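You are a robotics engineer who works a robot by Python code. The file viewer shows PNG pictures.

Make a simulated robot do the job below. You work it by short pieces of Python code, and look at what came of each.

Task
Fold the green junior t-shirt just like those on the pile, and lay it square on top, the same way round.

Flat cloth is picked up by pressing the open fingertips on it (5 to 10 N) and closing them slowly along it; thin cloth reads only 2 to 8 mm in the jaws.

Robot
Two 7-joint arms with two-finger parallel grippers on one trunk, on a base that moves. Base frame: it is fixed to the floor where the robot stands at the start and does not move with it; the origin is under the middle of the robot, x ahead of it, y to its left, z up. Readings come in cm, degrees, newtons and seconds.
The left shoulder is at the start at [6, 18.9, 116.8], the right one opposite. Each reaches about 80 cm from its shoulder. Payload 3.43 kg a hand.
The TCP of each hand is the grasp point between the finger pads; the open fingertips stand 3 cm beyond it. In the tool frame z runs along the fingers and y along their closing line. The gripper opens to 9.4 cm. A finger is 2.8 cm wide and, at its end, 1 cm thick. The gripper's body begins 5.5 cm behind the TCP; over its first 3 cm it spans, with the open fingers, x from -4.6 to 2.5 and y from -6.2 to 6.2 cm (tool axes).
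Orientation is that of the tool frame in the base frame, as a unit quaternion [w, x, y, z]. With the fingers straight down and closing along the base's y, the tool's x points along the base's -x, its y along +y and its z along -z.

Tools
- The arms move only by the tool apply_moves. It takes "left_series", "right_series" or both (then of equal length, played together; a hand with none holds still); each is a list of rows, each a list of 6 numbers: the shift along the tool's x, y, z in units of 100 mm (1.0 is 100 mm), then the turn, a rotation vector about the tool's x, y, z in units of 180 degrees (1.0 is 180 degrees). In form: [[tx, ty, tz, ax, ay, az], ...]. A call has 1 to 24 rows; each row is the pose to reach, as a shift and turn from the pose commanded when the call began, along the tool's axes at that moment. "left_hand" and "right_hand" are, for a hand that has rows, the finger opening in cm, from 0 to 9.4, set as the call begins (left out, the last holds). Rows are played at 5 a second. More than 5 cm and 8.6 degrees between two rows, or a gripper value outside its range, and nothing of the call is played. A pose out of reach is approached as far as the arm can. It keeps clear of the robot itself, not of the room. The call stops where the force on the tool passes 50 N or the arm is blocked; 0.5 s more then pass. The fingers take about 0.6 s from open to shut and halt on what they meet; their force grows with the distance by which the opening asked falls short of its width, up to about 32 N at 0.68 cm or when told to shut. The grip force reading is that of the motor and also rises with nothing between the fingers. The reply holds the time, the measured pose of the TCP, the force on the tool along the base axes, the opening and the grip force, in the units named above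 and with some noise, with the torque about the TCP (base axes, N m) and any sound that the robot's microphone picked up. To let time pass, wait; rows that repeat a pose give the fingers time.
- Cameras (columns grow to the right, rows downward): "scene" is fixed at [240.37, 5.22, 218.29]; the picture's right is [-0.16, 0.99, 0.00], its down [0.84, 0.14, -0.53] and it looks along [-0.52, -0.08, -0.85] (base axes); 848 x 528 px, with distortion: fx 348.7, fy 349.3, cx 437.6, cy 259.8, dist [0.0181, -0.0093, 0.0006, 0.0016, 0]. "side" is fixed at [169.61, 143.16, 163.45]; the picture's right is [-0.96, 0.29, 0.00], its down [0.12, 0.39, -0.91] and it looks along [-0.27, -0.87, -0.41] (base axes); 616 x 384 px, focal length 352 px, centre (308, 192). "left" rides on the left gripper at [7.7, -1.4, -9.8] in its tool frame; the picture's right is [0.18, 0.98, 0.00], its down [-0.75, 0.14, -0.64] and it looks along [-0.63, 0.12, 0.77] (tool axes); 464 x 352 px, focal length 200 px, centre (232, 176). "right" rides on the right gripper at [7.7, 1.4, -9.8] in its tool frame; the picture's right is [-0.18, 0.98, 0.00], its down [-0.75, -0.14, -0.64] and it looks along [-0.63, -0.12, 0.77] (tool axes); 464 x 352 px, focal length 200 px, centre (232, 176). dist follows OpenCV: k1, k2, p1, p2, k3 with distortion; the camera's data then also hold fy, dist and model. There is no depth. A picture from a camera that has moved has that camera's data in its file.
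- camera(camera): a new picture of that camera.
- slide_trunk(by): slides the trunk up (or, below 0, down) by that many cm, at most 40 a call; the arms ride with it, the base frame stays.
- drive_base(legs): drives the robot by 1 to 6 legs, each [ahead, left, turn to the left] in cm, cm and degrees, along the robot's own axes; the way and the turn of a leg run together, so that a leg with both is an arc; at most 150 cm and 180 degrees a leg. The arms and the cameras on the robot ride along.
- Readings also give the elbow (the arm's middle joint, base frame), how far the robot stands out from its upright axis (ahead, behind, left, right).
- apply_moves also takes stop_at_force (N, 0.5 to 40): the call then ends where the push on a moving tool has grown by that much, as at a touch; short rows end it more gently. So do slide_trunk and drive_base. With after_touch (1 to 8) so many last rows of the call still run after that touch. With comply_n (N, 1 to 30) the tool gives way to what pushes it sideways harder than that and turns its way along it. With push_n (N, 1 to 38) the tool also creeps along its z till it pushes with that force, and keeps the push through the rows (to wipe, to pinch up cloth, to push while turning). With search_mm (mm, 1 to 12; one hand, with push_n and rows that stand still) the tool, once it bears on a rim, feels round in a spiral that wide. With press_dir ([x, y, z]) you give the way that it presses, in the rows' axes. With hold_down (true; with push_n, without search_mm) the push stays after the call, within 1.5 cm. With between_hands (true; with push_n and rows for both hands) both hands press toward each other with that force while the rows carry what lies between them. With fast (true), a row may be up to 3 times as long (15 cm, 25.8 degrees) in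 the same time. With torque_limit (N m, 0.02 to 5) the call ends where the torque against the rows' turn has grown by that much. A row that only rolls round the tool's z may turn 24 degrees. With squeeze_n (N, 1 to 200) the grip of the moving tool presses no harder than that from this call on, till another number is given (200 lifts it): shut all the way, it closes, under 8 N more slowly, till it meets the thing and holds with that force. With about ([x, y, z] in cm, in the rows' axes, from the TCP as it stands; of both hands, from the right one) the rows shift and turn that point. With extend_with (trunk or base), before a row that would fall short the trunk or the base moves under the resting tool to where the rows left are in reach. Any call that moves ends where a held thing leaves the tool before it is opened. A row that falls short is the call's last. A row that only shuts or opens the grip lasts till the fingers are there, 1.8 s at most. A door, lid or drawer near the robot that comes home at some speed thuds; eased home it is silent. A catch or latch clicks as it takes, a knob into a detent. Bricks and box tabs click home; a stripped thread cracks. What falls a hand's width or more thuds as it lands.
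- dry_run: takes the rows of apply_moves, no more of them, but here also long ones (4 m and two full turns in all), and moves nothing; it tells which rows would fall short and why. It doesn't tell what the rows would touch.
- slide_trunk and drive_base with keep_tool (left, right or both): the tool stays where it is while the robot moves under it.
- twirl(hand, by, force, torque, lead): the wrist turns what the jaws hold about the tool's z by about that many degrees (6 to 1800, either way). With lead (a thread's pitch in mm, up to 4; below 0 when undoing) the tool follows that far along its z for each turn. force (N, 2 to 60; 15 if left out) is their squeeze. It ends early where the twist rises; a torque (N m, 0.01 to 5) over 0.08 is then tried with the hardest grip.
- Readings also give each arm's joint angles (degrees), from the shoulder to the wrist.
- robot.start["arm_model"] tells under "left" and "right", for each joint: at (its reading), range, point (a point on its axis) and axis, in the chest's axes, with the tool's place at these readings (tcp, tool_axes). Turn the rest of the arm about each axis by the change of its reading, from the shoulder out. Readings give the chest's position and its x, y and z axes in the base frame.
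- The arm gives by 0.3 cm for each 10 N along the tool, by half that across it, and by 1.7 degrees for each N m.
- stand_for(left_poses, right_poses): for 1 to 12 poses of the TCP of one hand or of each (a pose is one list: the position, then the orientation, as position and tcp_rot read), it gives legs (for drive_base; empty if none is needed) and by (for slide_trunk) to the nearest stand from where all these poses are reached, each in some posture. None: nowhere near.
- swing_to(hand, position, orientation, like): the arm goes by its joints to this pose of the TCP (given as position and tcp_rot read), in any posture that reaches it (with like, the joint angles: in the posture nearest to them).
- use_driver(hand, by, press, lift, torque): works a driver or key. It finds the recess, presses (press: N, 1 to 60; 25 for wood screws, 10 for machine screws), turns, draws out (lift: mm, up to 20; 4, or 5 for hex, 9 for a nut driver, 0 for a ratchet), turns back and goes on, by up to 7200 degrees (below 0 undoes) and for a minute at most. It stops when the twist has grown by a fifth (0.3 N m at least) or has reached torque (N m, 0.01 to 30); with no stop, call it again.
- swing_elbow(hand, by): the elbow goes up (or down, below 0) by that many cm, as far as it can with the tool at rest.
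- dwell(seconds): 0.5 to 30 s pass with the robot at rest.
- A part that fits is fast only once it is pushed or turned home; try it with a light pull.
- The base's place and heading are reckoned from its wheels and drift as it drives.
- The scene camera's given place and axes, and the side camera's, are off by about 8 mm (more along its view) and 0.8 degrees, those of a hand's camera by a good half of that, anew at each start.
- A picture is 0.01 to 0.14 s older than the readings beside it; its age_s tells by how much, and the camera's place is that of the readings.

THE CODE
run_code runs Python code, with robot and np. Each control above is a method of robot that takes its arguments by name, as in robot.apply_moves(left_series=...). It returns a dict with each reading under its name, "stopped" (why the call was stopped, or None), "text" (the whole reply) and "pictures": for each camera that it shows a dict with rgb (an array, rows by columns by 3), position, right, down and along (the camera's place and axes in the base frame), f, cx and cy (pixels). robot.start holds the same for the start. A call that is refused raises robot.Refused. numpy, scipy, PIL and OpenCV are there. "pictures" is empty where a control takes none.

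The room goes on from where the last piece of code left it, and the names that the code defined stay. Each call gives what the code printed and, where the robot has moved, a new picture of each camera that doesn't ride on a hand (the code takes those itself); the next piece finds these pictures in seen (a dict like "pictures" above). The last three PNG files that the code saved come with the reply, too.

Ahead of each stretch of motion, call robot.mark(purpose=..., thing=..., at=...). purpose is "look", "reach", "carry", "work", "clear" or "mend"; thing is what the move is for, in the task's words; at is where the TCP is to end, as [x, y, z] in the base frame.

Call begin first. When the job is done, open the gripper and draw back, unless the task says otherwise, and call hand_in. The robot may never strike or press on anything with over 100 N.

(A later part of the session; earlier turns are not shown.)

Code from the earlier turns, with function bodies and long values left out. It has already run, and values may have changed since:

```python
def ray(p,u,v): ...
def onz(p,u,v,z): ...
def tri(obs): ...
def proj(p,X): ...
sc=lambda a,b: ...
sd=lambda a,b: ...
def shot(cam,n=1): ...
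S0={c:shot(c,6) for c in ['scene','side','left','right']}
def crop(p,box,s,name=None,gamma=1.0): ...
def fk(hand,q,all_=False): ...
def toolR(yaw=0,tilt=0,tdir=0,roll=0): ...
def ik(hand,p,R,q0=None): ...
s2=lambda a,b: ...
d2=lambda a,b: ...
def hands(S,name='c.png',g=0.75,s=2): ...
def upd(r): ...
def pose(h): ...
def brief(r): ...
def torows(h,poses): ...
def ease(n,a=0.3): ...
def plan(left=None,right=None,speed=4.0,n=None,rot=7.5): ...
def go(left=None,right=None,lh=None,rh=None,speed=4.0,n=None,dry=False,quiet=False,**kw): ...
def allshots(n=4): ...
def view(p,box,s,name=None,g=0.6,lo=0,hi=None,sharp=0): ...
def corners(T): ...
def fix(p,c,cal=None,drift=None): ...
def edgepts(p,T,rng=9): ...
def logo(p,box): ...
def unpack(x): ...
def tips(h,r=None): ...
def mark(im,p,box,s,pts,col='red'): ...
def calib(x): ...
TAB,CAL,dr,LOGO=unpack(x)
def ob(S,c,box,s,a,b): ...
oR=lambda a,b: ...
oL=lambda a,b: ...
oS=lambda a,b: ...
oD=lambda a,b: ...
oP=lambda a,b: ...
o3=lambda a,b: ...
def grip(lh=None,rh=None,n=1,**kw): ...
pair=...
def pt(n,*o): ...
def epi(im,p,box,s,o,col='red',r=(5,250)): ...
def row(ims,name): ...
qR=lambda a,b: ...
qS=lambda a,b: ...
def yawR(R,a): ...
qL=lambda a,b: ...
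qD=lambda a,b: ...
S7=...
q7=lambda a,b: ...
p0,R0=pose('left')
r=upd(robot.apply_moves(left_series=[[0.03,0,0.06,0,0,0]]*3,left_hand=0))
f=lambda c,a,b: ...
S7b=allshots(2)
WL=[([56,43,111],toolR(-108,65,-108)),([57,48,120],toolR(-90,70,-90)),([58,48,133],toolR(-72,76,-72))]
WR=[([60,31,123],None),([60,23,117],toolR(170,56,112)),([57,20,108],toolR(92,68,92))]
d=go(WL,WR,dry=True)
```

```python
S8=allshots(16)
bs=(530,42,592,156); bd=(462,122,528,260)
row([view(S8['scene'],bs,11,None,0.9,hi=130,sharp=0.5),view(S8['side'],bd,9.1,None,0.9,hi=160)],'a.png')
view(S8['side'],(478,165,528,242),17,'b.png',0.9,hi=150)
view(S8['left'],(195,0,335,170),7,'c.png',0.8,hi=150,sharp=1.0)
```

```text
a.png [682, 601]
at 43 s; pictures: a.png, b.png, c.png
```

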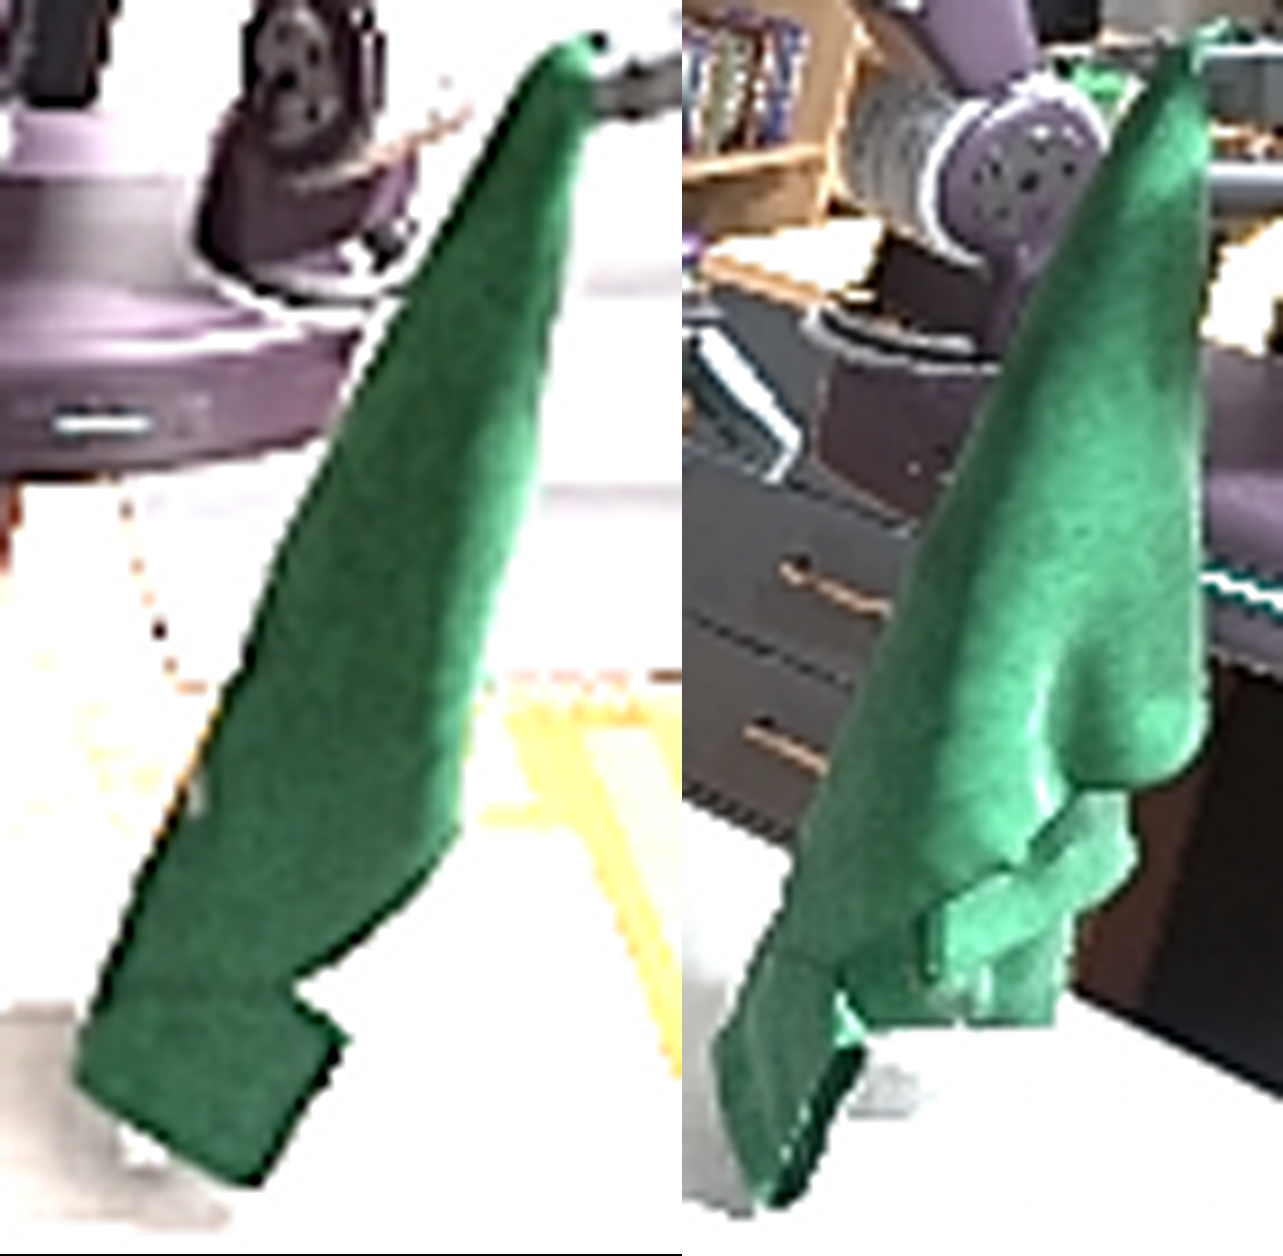

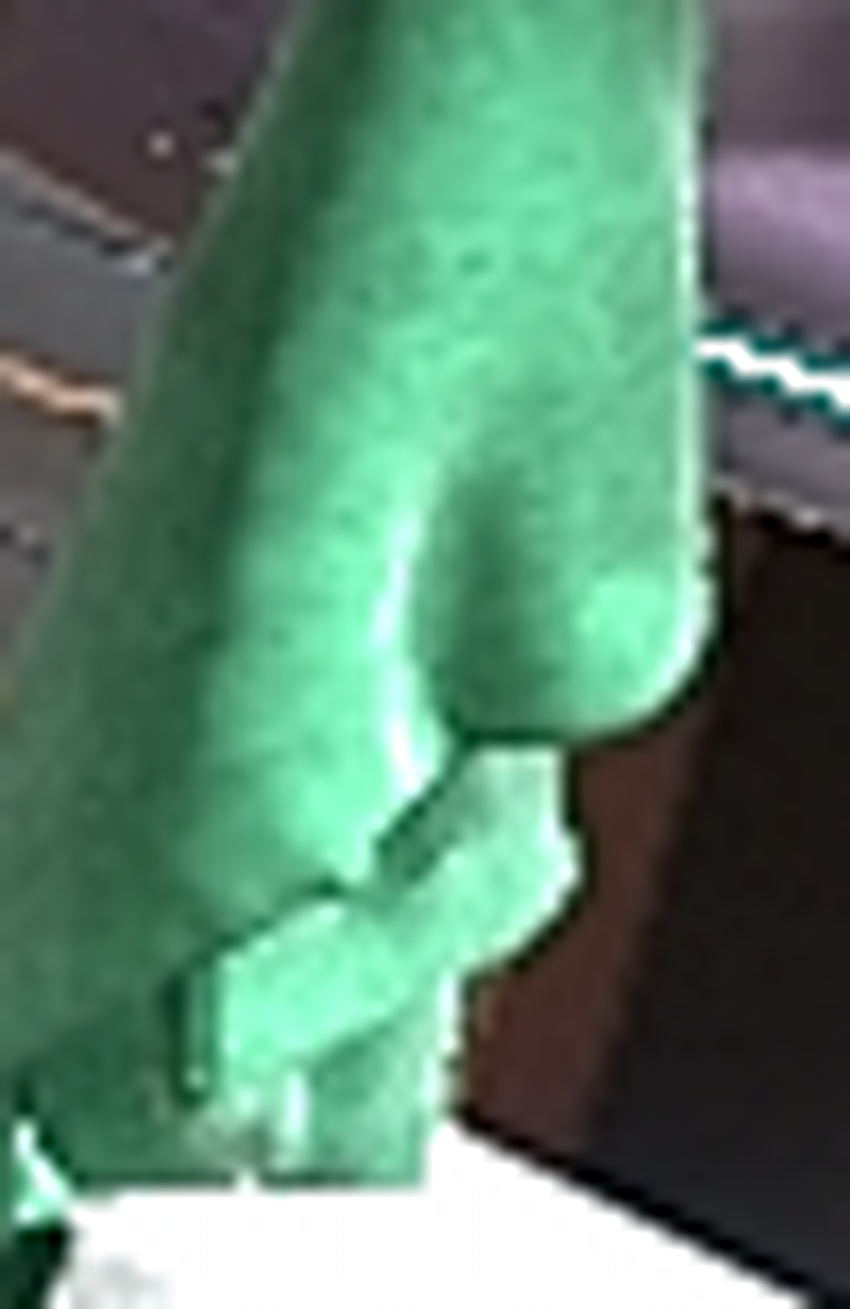

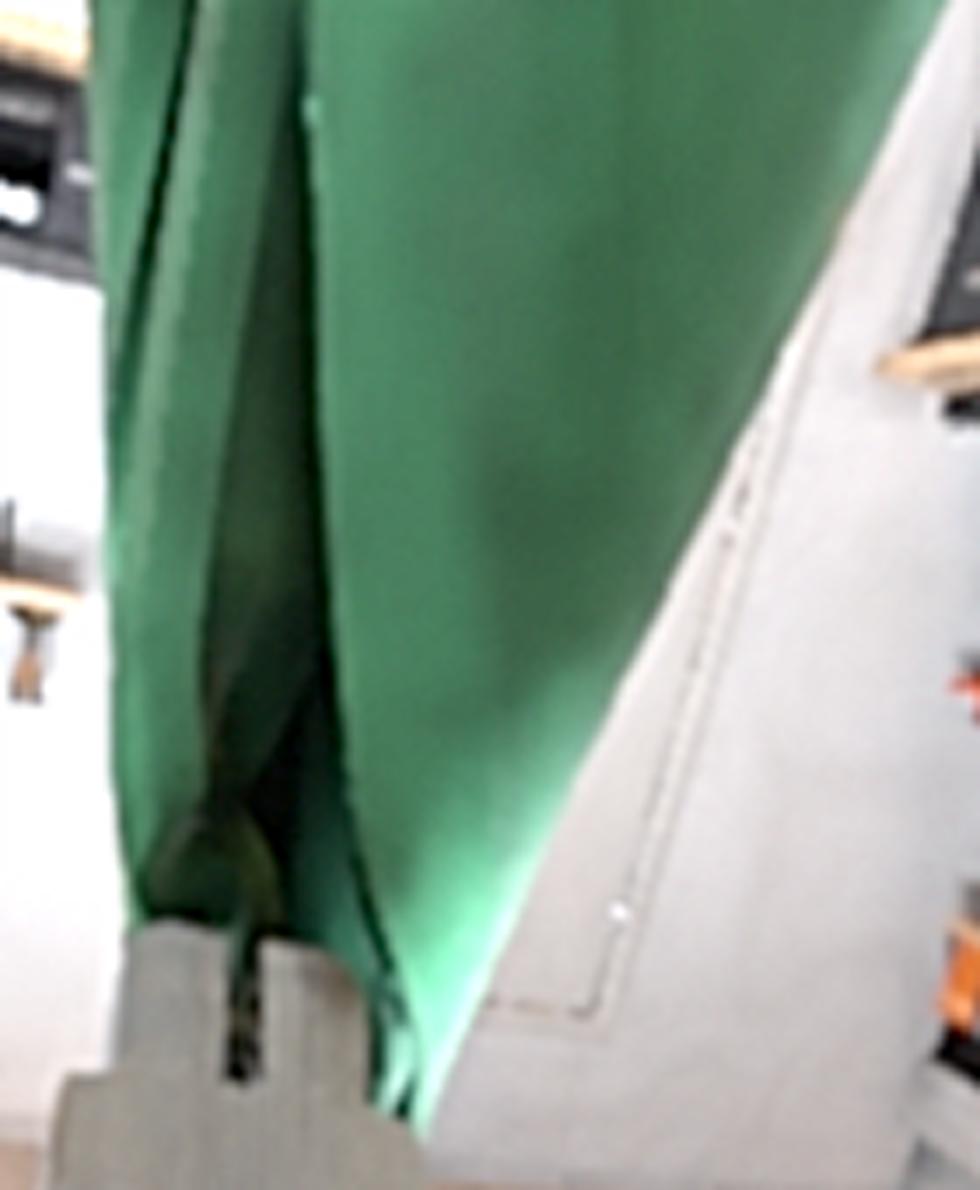

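```python
WL=[([69,42,135],toolR(-5,78,-5))]
WR=[([57,27,107],toolR(62,60,62))]
d=go(WL,WR,dry=True)
if 'every row' in d['text']:
    robot.mark(purpose='reach',thing='other hem corner of the green junior t-shirt',at=[57,27,107])
    go(WL,WR,n=13)
    S9=allshots(3); S9=allshots(6)
    pair(S9,'a.png',(490,30,620,175),(420,90,570,275),5.5); hands(S9,'b.png',0.65)
```

```text
11 rows: every row is in reach
t 45.7 stopped: None
  left [68.99, 41.95, 134.99] F [0.0, 0.5, -0.4] w 0.27 g 31.8 q [-9.6, -2.6, -5.9, 125.8, -20.7, -16.0, 19.0]
  right [56.98, 26.94, 106.97] F [-0.1, 0.0, 0.8] w 6.0 g 0.1 q [-4.3, 0.4, 34.6, 136.2, -52.0, -54.3, 8.3]
  chest [20.41, 24.0, 116.56] ["left joints allow a turn about the tool's z of: [190.0, -150.0]", "right joints allow a turn about the tool's z of: [170.0, -190.0]"]
at 49 s; pictures: scene, side, a.png, b.png
```

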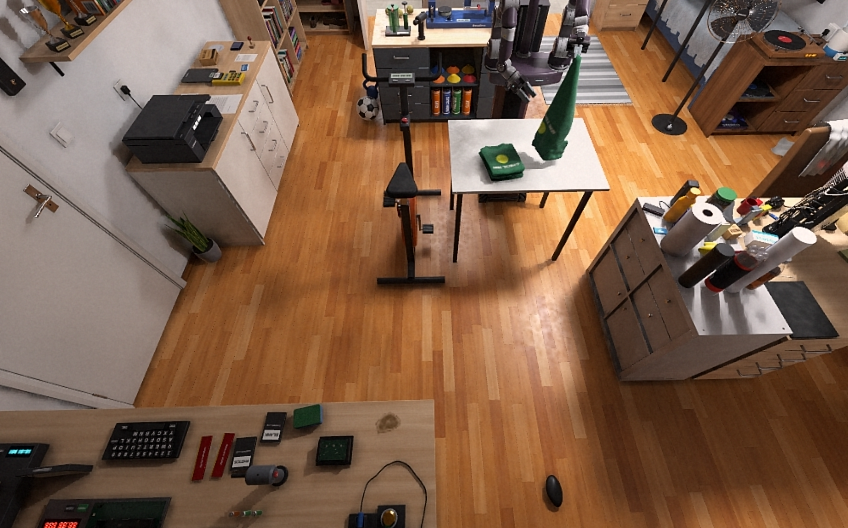

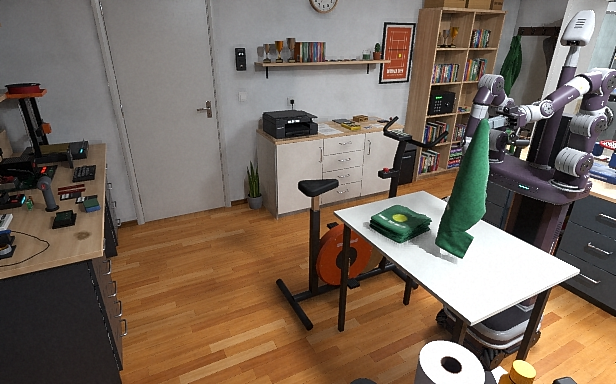

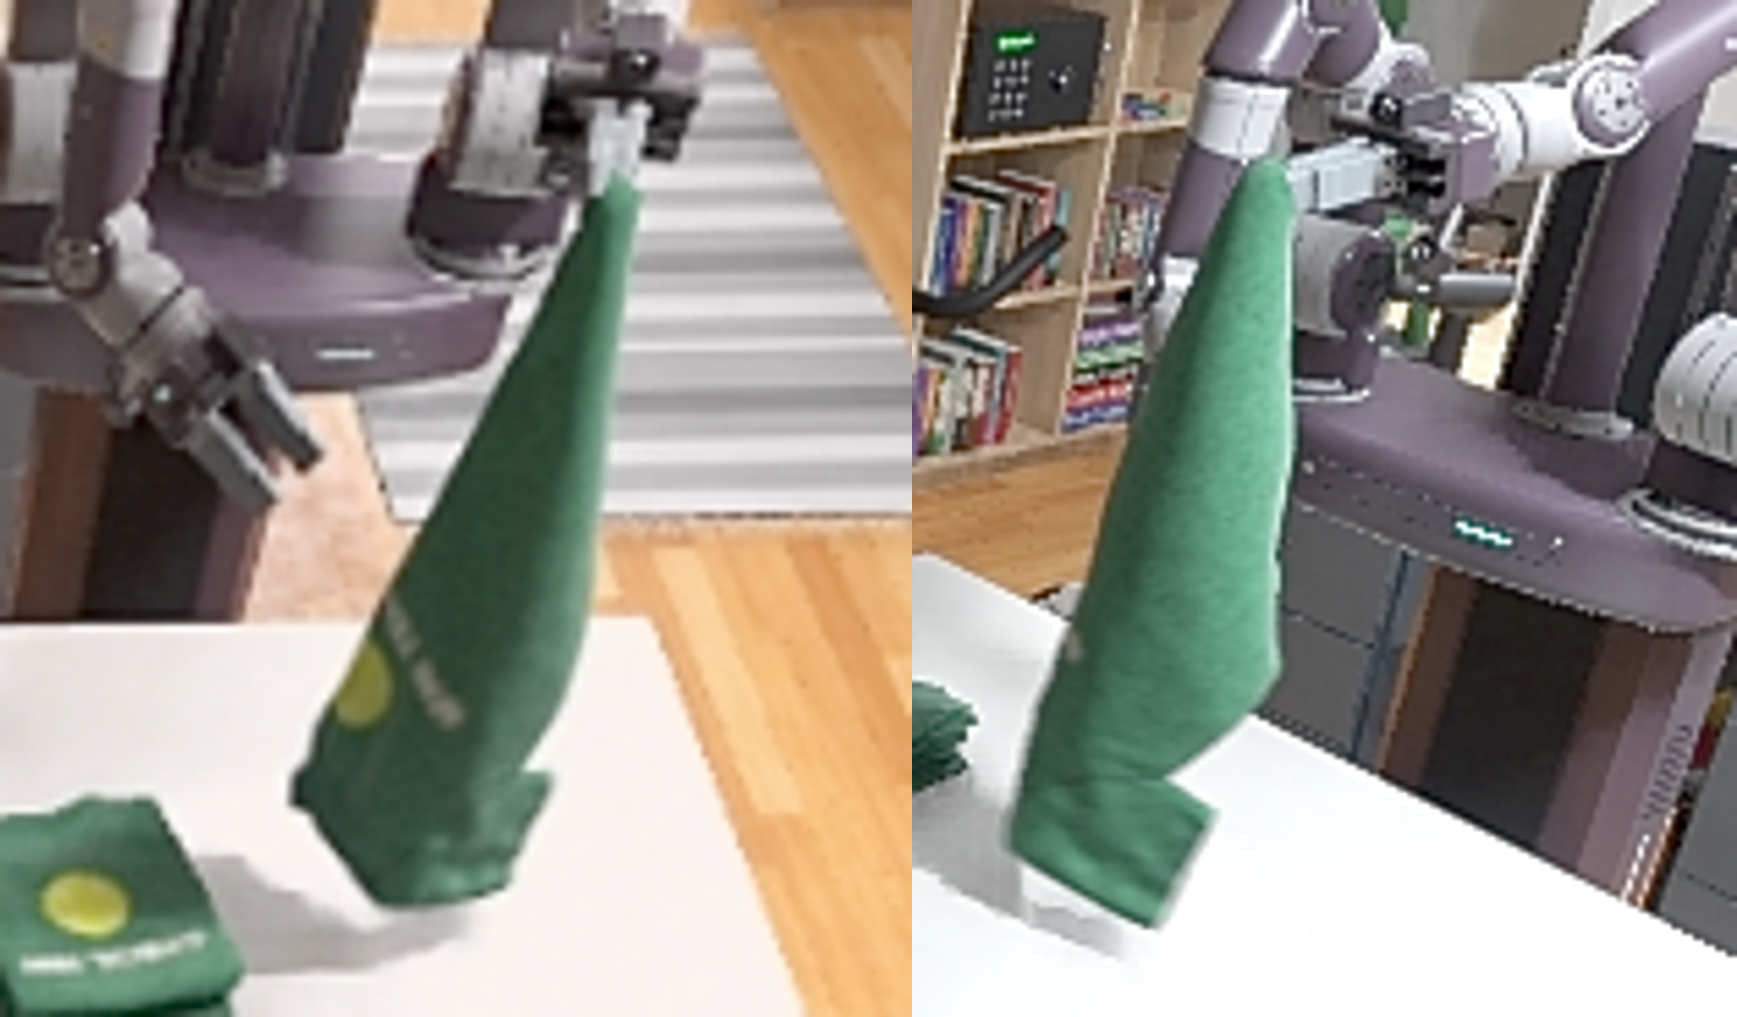

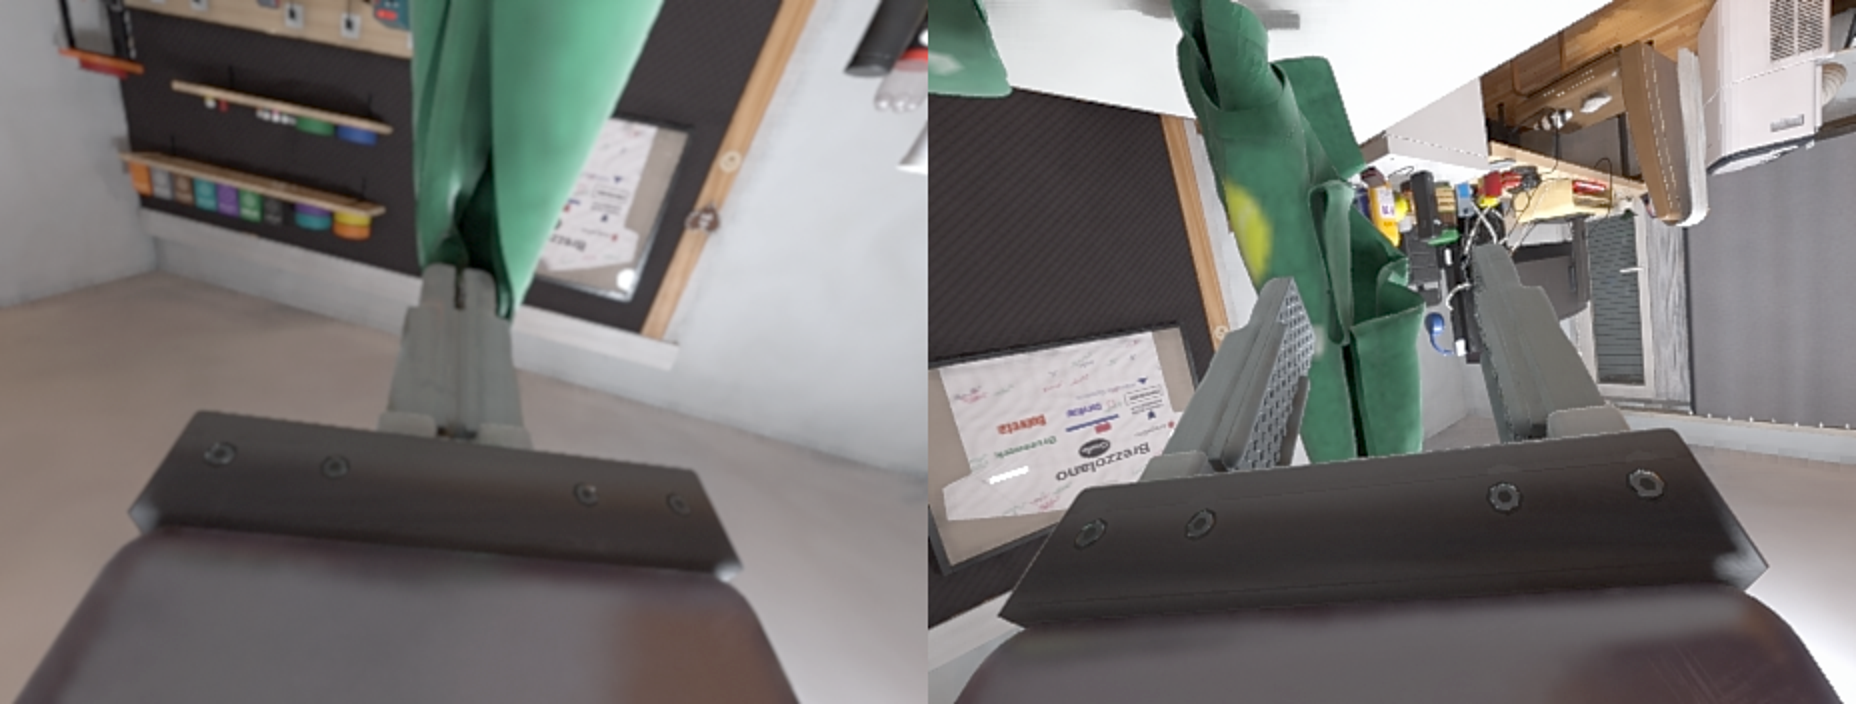

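```python
S9=allshots(10)
br=(175,70,265,232)
view(S9['right'],br,8,'a.png',0.75,hi=130)
bd=(430,112,500,262); bs=(525,48,590,164)
i2=view(S9['side'],bd,8,None,0.9,hi=190); i1=view(S9['scene'],bs,10.3,None,0.9,hi=150)
for o,c in [(ob(S9,'right',(0,0),2,1349-928,322),'red'),(ob(S9,'right',(0,0),2,1425-928,302),'blue')]:
    epi(i1,fix(S9['scene'],'scene'),bs,10.3,o,c,(15,45)); epi(i2,fix(S9['side'],'side'),bd,8,o,c,(15,45))
    O,d=ray(*o); print(c,[(O+t*d).round(1) for t in (24,27,30,33,36)])
row([i1,i2],'b.png')
view(S9['left'],(195,0,335,170),6,'c.png',1,hi=200,sharp=1.0)
```

```text
red [array([ 65.6,  35.5, 106.9]), array([ 67.5,  37.8, 107.1]), array([ 69.5,  40. , 107.3]), array([ 71.4,  42.3, 107.5]), array([ 73.4,  44.6, 107.7])]
blue [array([ 61.8,  38.2, 106.4]), array([ 63.3,  40.8, 106.6]), array([ 64.8,  43.4, 106.8]), array([ 66.3,  46. , 106.9]), array([ 67.7,  48.6, 107.1])]
b.png [670, 560]
at 49 s; pictures: a.png, b.png, c.png
```

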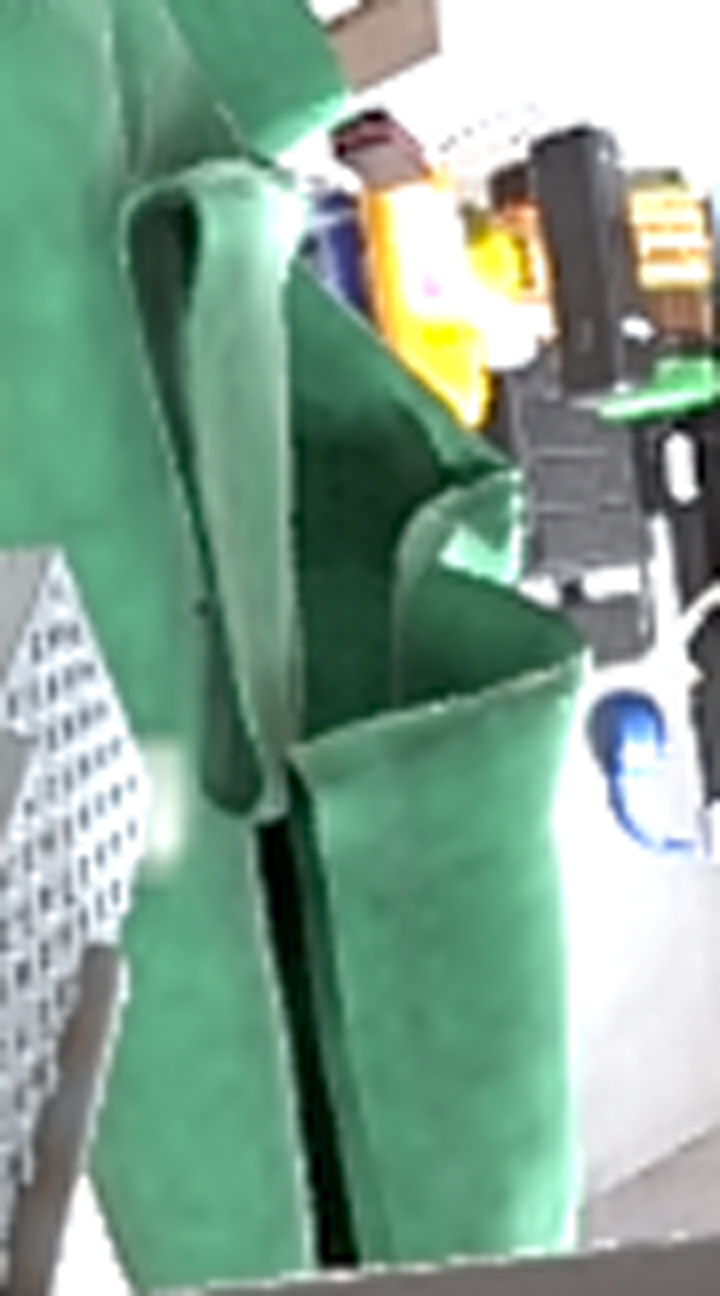

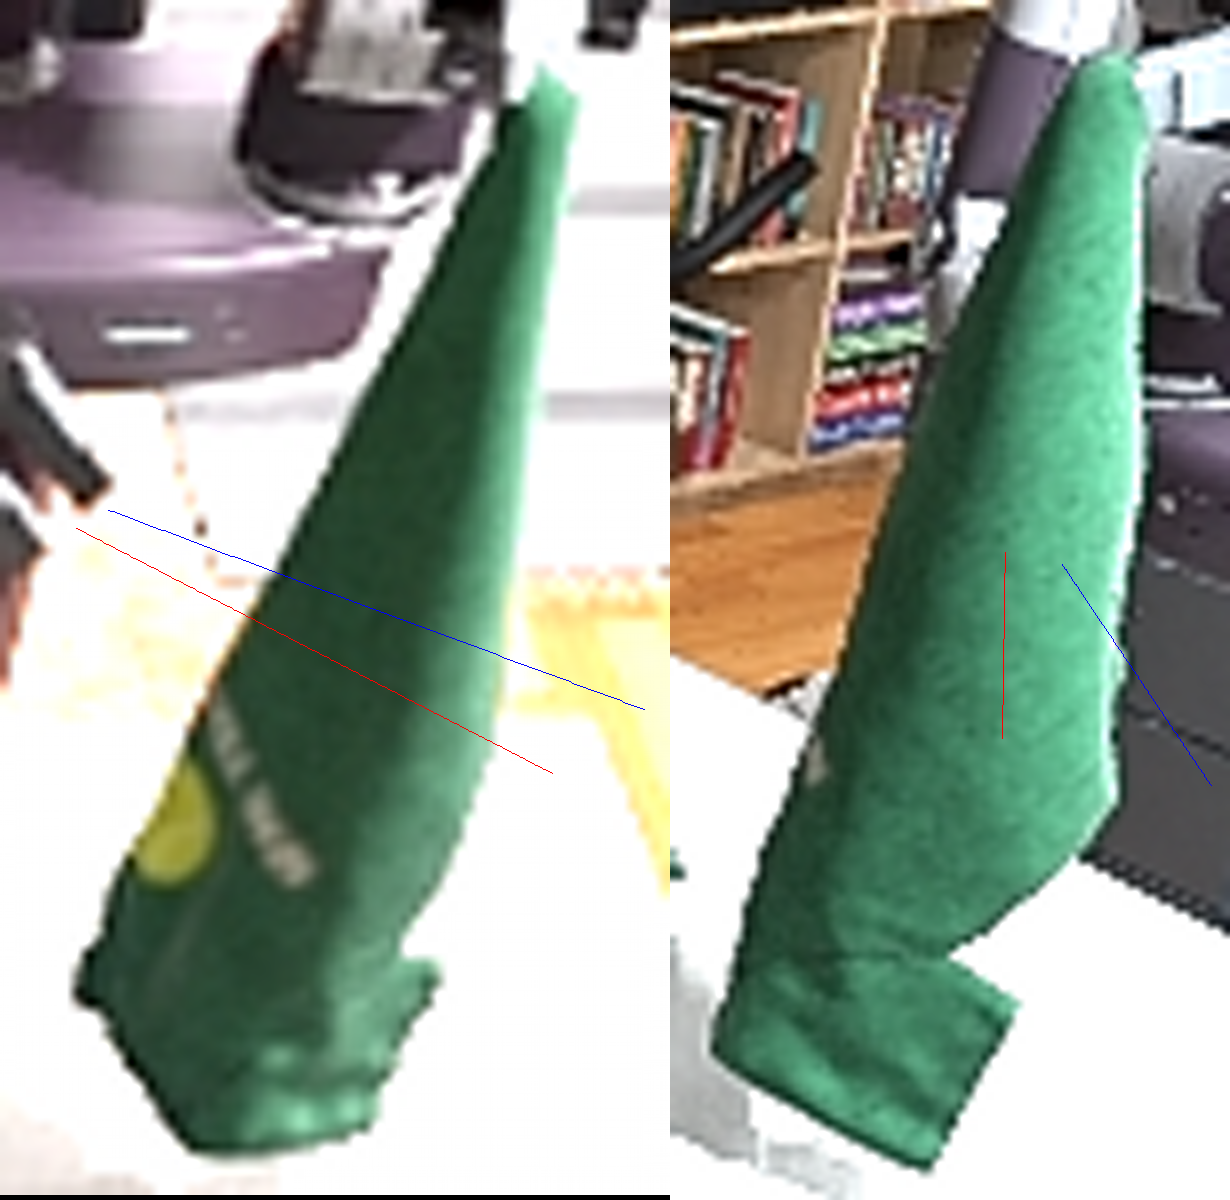

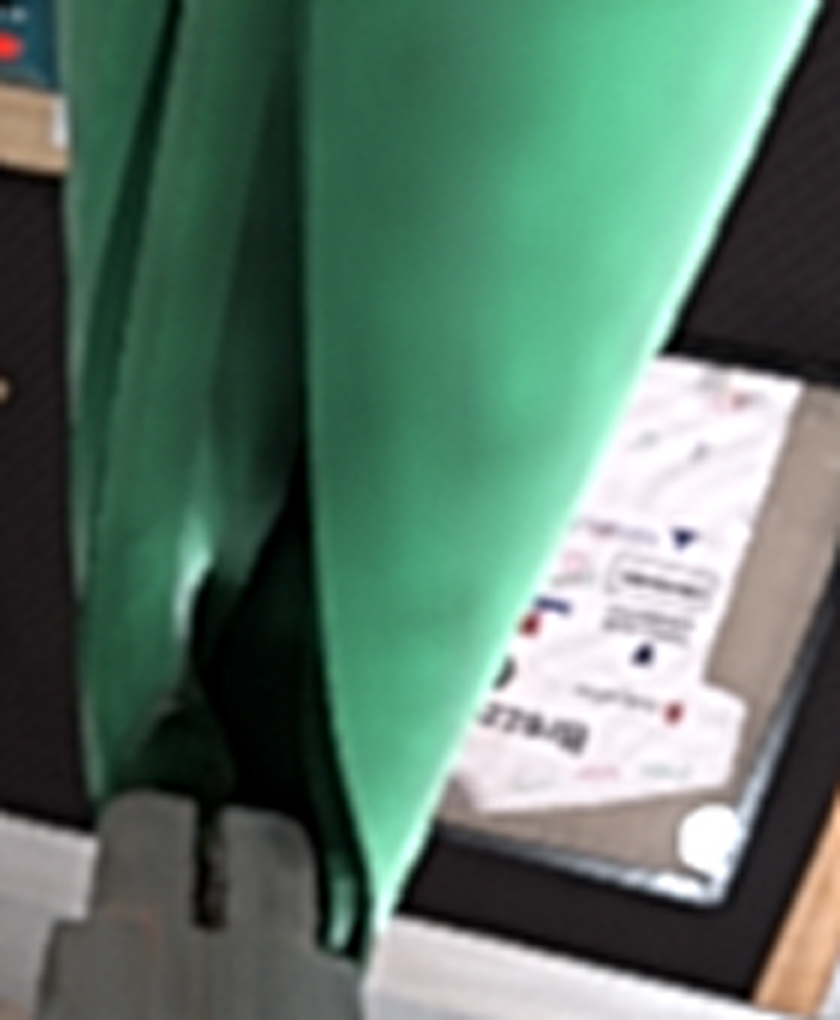

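```python
WR=[([66,28,110],toolR(92,72,92))]
d=go(None,WR,dry=True)
if 'every row' in d['text']:
    robot.mark(purpose='reach',thing='other hem corner of the green junior t-shirt',at=[66,28,110])
    go(None,WR,rh=4.0)
    S10=allshots(5)
    view(S10['right'],(130,0,330,232),6,'a.png',0.7,hi=140)
```

```text
5 rows: every row is in reach
t 50.6 stopped: None
  left [69.0, 41.95, 135.02] F [0.2, 0.7, -0.3] w 0.27 g 31.5 q [-9.6, -2.8, -5.9, 125.9, -20.8, -16.0, 19.2]
  right [66.02, 27.98, 110.03] F [-0.4, 0.1, 0.7] w 3.99 g 0.1 q [6.8, 27.3, 20.5, 104.0, -98.2, -73.5, 29.5]
  chest [20.5, 23.98, 116.57] ["right joints allow a turn about the tool's z of: [140.0, -210.0]"]
at 52 s; pictures: scene, side, a.png
```

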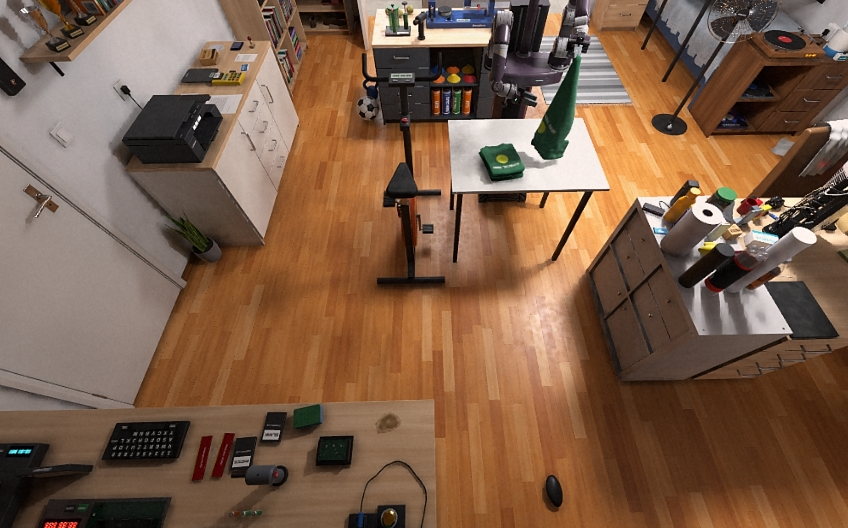

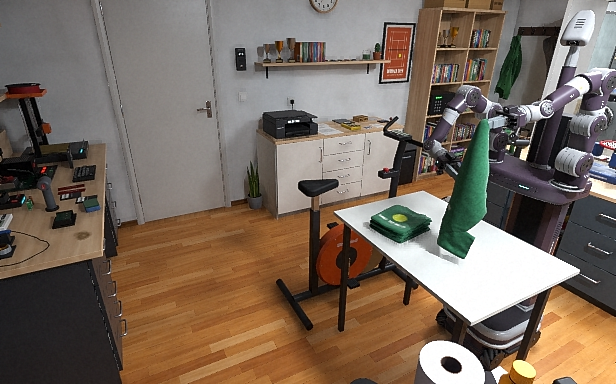

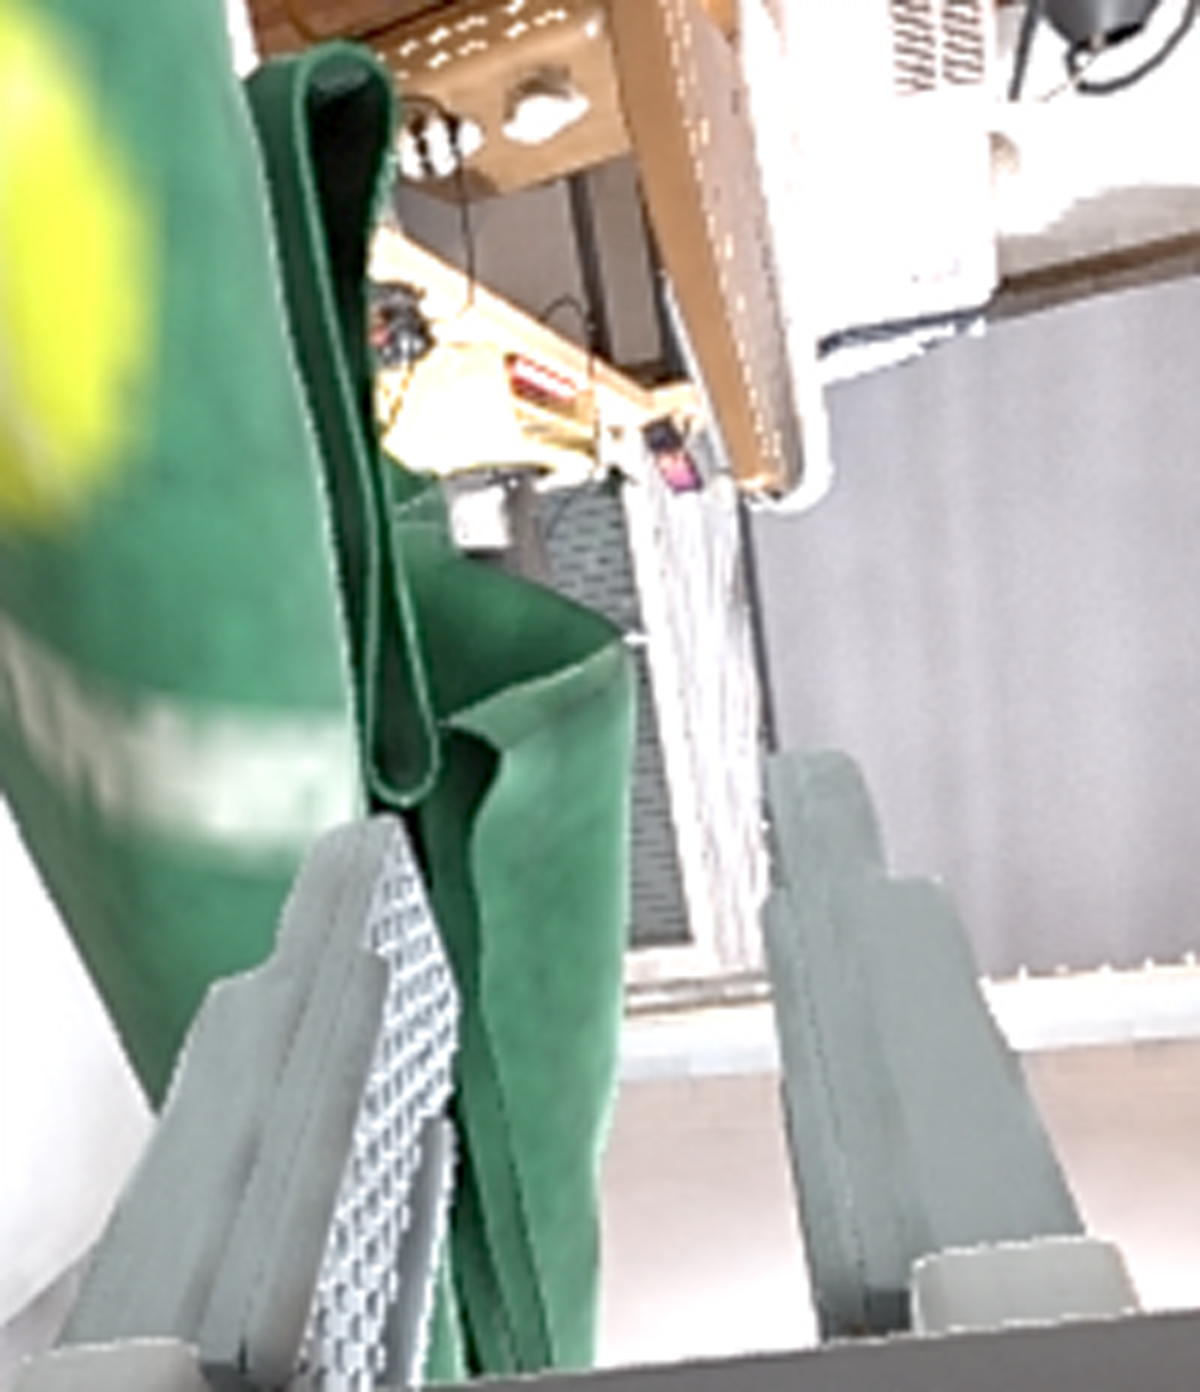

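```python
A9=lambda a,b:ob(S9,'right',(175,70),8,a,b); A10=lambda a,b:ob(S10,'right',(130,0),6,a,b)
c1=pt('corner',A9(290,750),A10(440,724)); fo=pt('fold',A9(588,655),A10(626,638))
pt('sleeve top',A9(255,815),A10(402,803)); pt('sleeve low',A9(160,185),A10(345,48))
def curve(oa,pts):
    best=None
    for (a0,b0),(a1,b1) in zip(pts[:-1],pts[1:]):
        for t in np.linspace(0,1,30):
            X,e=tri([oa,A10(a0+(a1-a0)*t,b0+(b1-b0)*t)])
            if best is None or e[0]<best[1]: best=(X.round(1),e[0])
    return best
outer=[(440,724),(497,755),(470,850),(485,980),(550,1370)]; inner=[(420,820),(445,1000),(500,1370)]
for ab in [(320,830),(335,950),(360,1100)]: print('outer layer',curve(A9(*ab),outer))
for ab in [(310,900),(335,1100)]: print('inner layer',curve(A9(*ab),inner))
print('text end',curve(A9(175,810),[(350,700),(365,840)]))
print('wall edge',curve(A9(262,880),[(365,820),(410,1100),(450,1370)]),curve(A9(290,1100),[(365,820),(410,1100),(450,1370)]))
```

```text
corner [ 68.8  39.3 107.6] [0.01, 0.01]
fold [ 65.3  44.4 106.9] [0.0, 0.0]
sleeve top [ 69.8  39.2 108.8] [0.06, 0.06]
sleeve low [67.7 37.4 98.4] [0.01, 0.01]
outer layer (array([ 68.3,  39.1, 109.1]), 0.0)
outer layer (array([ 69. ,  39.8, 111.5]), 0.01)
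outer layer (array([ 69.3,  40.1, 114.6]), 0.02)
inner layer (array([ 69.9,  40.4, 110.7]), 0.01)
inner layer (array([ 70.3,  40.5, 114.9]), 0.06)
text end (array([ 70. ,  37.4, 108.3]), 0.01)
wall edge (array([ 70.9,  40.3, 110.2]), 0.02) (array([ 71.3,  40.4, 114.8]), 0.01)
at 52 s; pictures: none, as the robot has not moved
```

```python
Rg=toolR(99,77,99); zt=Rg[:,2]
WR=[(np.array([66.9,36.0,110.9])-3*zt,Rg),(np.array([68.0,39.3,110.5])-3*zt,Rg),(np.array([67.9,42.2,110.0])-3*zt,Rg)]
d=go(None,WR,dry=True)
if 'every row' in d['text']:
    robot.mark(purpose='reach',thing='other hem corner of the green junior t-shirt',at=list(WR[-1][0].round(1)))
    go(None,WR,speed=2.2)
    S11=allshots(4)
    view(S11['right'],(110,0,350,232),5,'a.png',0.7,hi=140)
```

```text
4 rows: every row is in reach
t 53.3 stopped: None
  left [69.02, 42.01, 134.99] F [0.0, 0.7, -0.4] w 0.27 g 31.3 q [-9.6, -2.8, -5.9, 125.9, -20.9, -16.0, 19.1]
  right [68.45, 39.4, 110.69] F [-0.3, -0.3, 0.6] w 3.99 g 0.0 q [-7.5, 39.1, 16.2, 88.5, -90.6, -74.5, 37.1]
  chest [20.51, 24.03, 116.57] ["right joints allow a turn about the tool's z of: [130.0, -220.0]"]
at 56 s; pictures: scene, side, a.png
```

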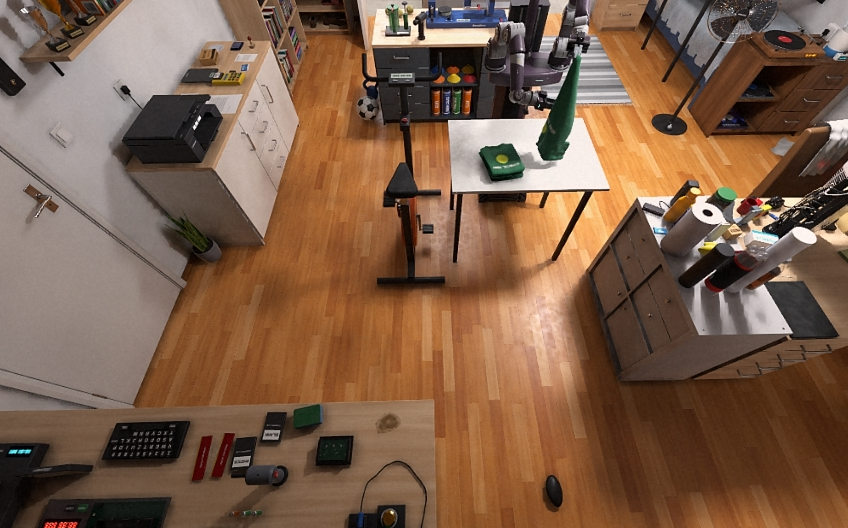

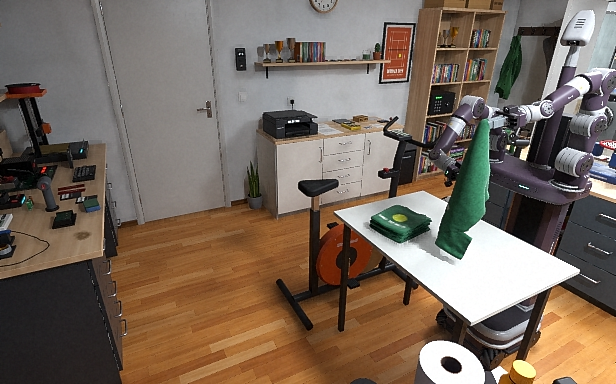

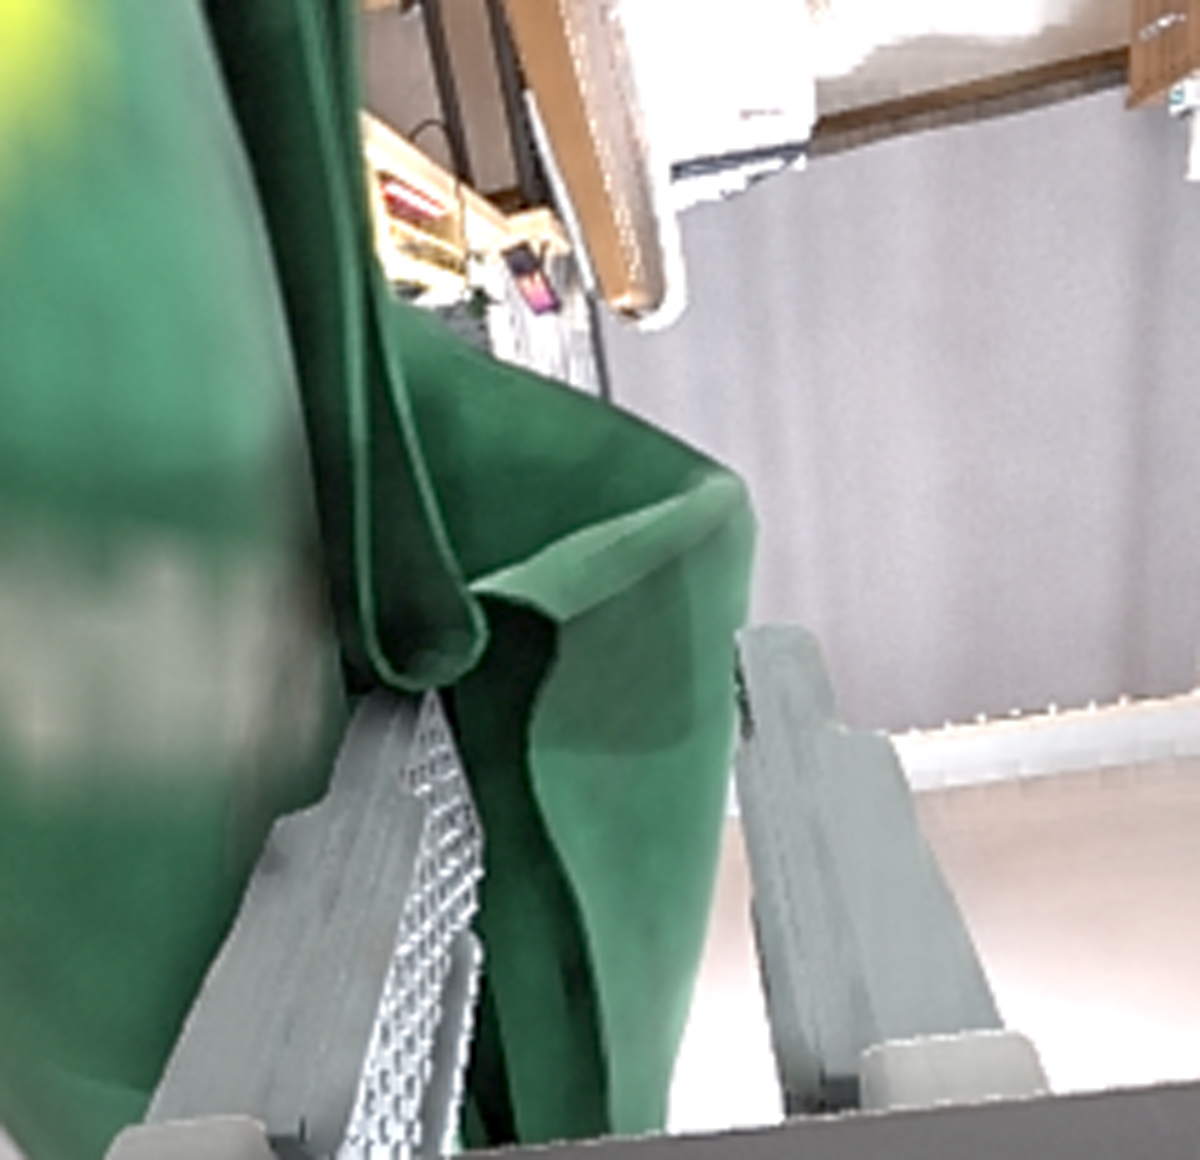

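```python
p=fix(S11['right'],'right')
for n,X in [('corner',c1),('fold',fo),('sleeve',[69.8,39.2,108.8]),('outer',[69,39.8,111.5]),('inner',[69.9,40.4,110.7])]: print(n,((proj(p,X)-[110,0])*5).round())
A11=lambda a,b:ob(S11,'right',(110,0),5,a,b)
for n,ab in [('corner',(468,588)),('fold',(738,478)),('sleeve',(420,690))]:
    O,d=ray(*A11(*ab)); print(n,[(O+t*d).round(1) for t in (12,13.5,15,18)])
def sil(S,c,b): 
    a=S[c]['rgb'][b[1]:b[3],b[0]:b[2]].astype(float); m=(a[...,1]>a[...,0]+12)&(a[...,1]>a[...,2]+5); ys,xs=np.nonzero(m); return xs.mean().round(2),ys.mean().round(2),m.sum()
for S in (S10,S11): print(sil(S,'scene',(528,112,590,165)),sil(S,'side',(433,195,500,262)))
```

```text
corner [490. 623.]
fold [712. 460.]
sleeve [423. 750.]
outer [543. 923.]
inner [460. 861.]
corner [array([ 69. ,  40.5, 107.4]), array([ 69.1,  41.9, 107.7]), array([ 69.2,  43.4, 107.9]), array([ 69.4,  46.4, 108.4])]
fold [array([ 65.8,  40.3, 106.8]), array([ 65.5,  41.8, 107. ]), array([ 65.2,  43.2, 107.1]), array([ 64.6,  46.2, 107.5])]
sleeve [array([ 69.8,  40.2, 108.4]), array([ 70. ,  41.6, 108.7]), array([ 70.2,  43.1, 109.1]), array([ 70.6,  46. , 109.8])]
(np.float64(26.72), np.float64(23.48), np.int64(1163)) (np.float64(28.39), np.float64(27.93), np.int64(2053))
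(np.float64(28.66), np.float64(23.98), np.int64(1131)) (np.float64(27.51), np.float64(27.72), np.int64(2040))
at 56 s; pictures: none, as the robot has not moved
```

```python
r=upd(robot.apply_moves(right_series=[[0,0,0.07,0,0,0]]*3,right_hand=0)); brief(r)
S12=allshots(2); view(S12['right'],(110,0,350,232),4,'a.png',0.7,hi=140)
def T2B(u,v,z=0): 
    a=np.radians(TAB[2]); return np.array([TAB[0]+v*np.cos(a)-u*np.sin(a),TAB[1]+v*np.sin(a)+u*np.cos(a),z])
def B2T(X):
    a=np.radians(TAB[2]); d=np.asarray(X)[:2]-TAB[:2]; return np.array([-d[0]*np.sin(a)+d[1]*np.cos(a),d[0]*np.cos(a)+d[1]*np.sin(a)])
def tip(h): p,R=pose(h); return p+3*R[:,2]
print(np.linalg.norm(tip('left')-tip('right')))
```

```text
t 57.0 stopped: None
  left [69.03, 41.99, 135.0] F [-0.1, 0.7, -0.3] w 0.27 g 31.2 q [-9.6, -2.8, -5.9, 125.9, -20.9, -16.0, 19.2]
  right [68.24, 40.08, 110.55] F [-0.3, -0.1, 0.7] w 0.18 g 31.9 q [-8.4, 39.2, 16.3, 88.4, -89.8, -73.9, 37.0]
  chest [20.51, 24.01, 116.57] ["right joints allow a turn about the tool's z of: [130.0, -220.0]"]
24.861815574168272
at 58 s; pictures: scene, side, a.png
```

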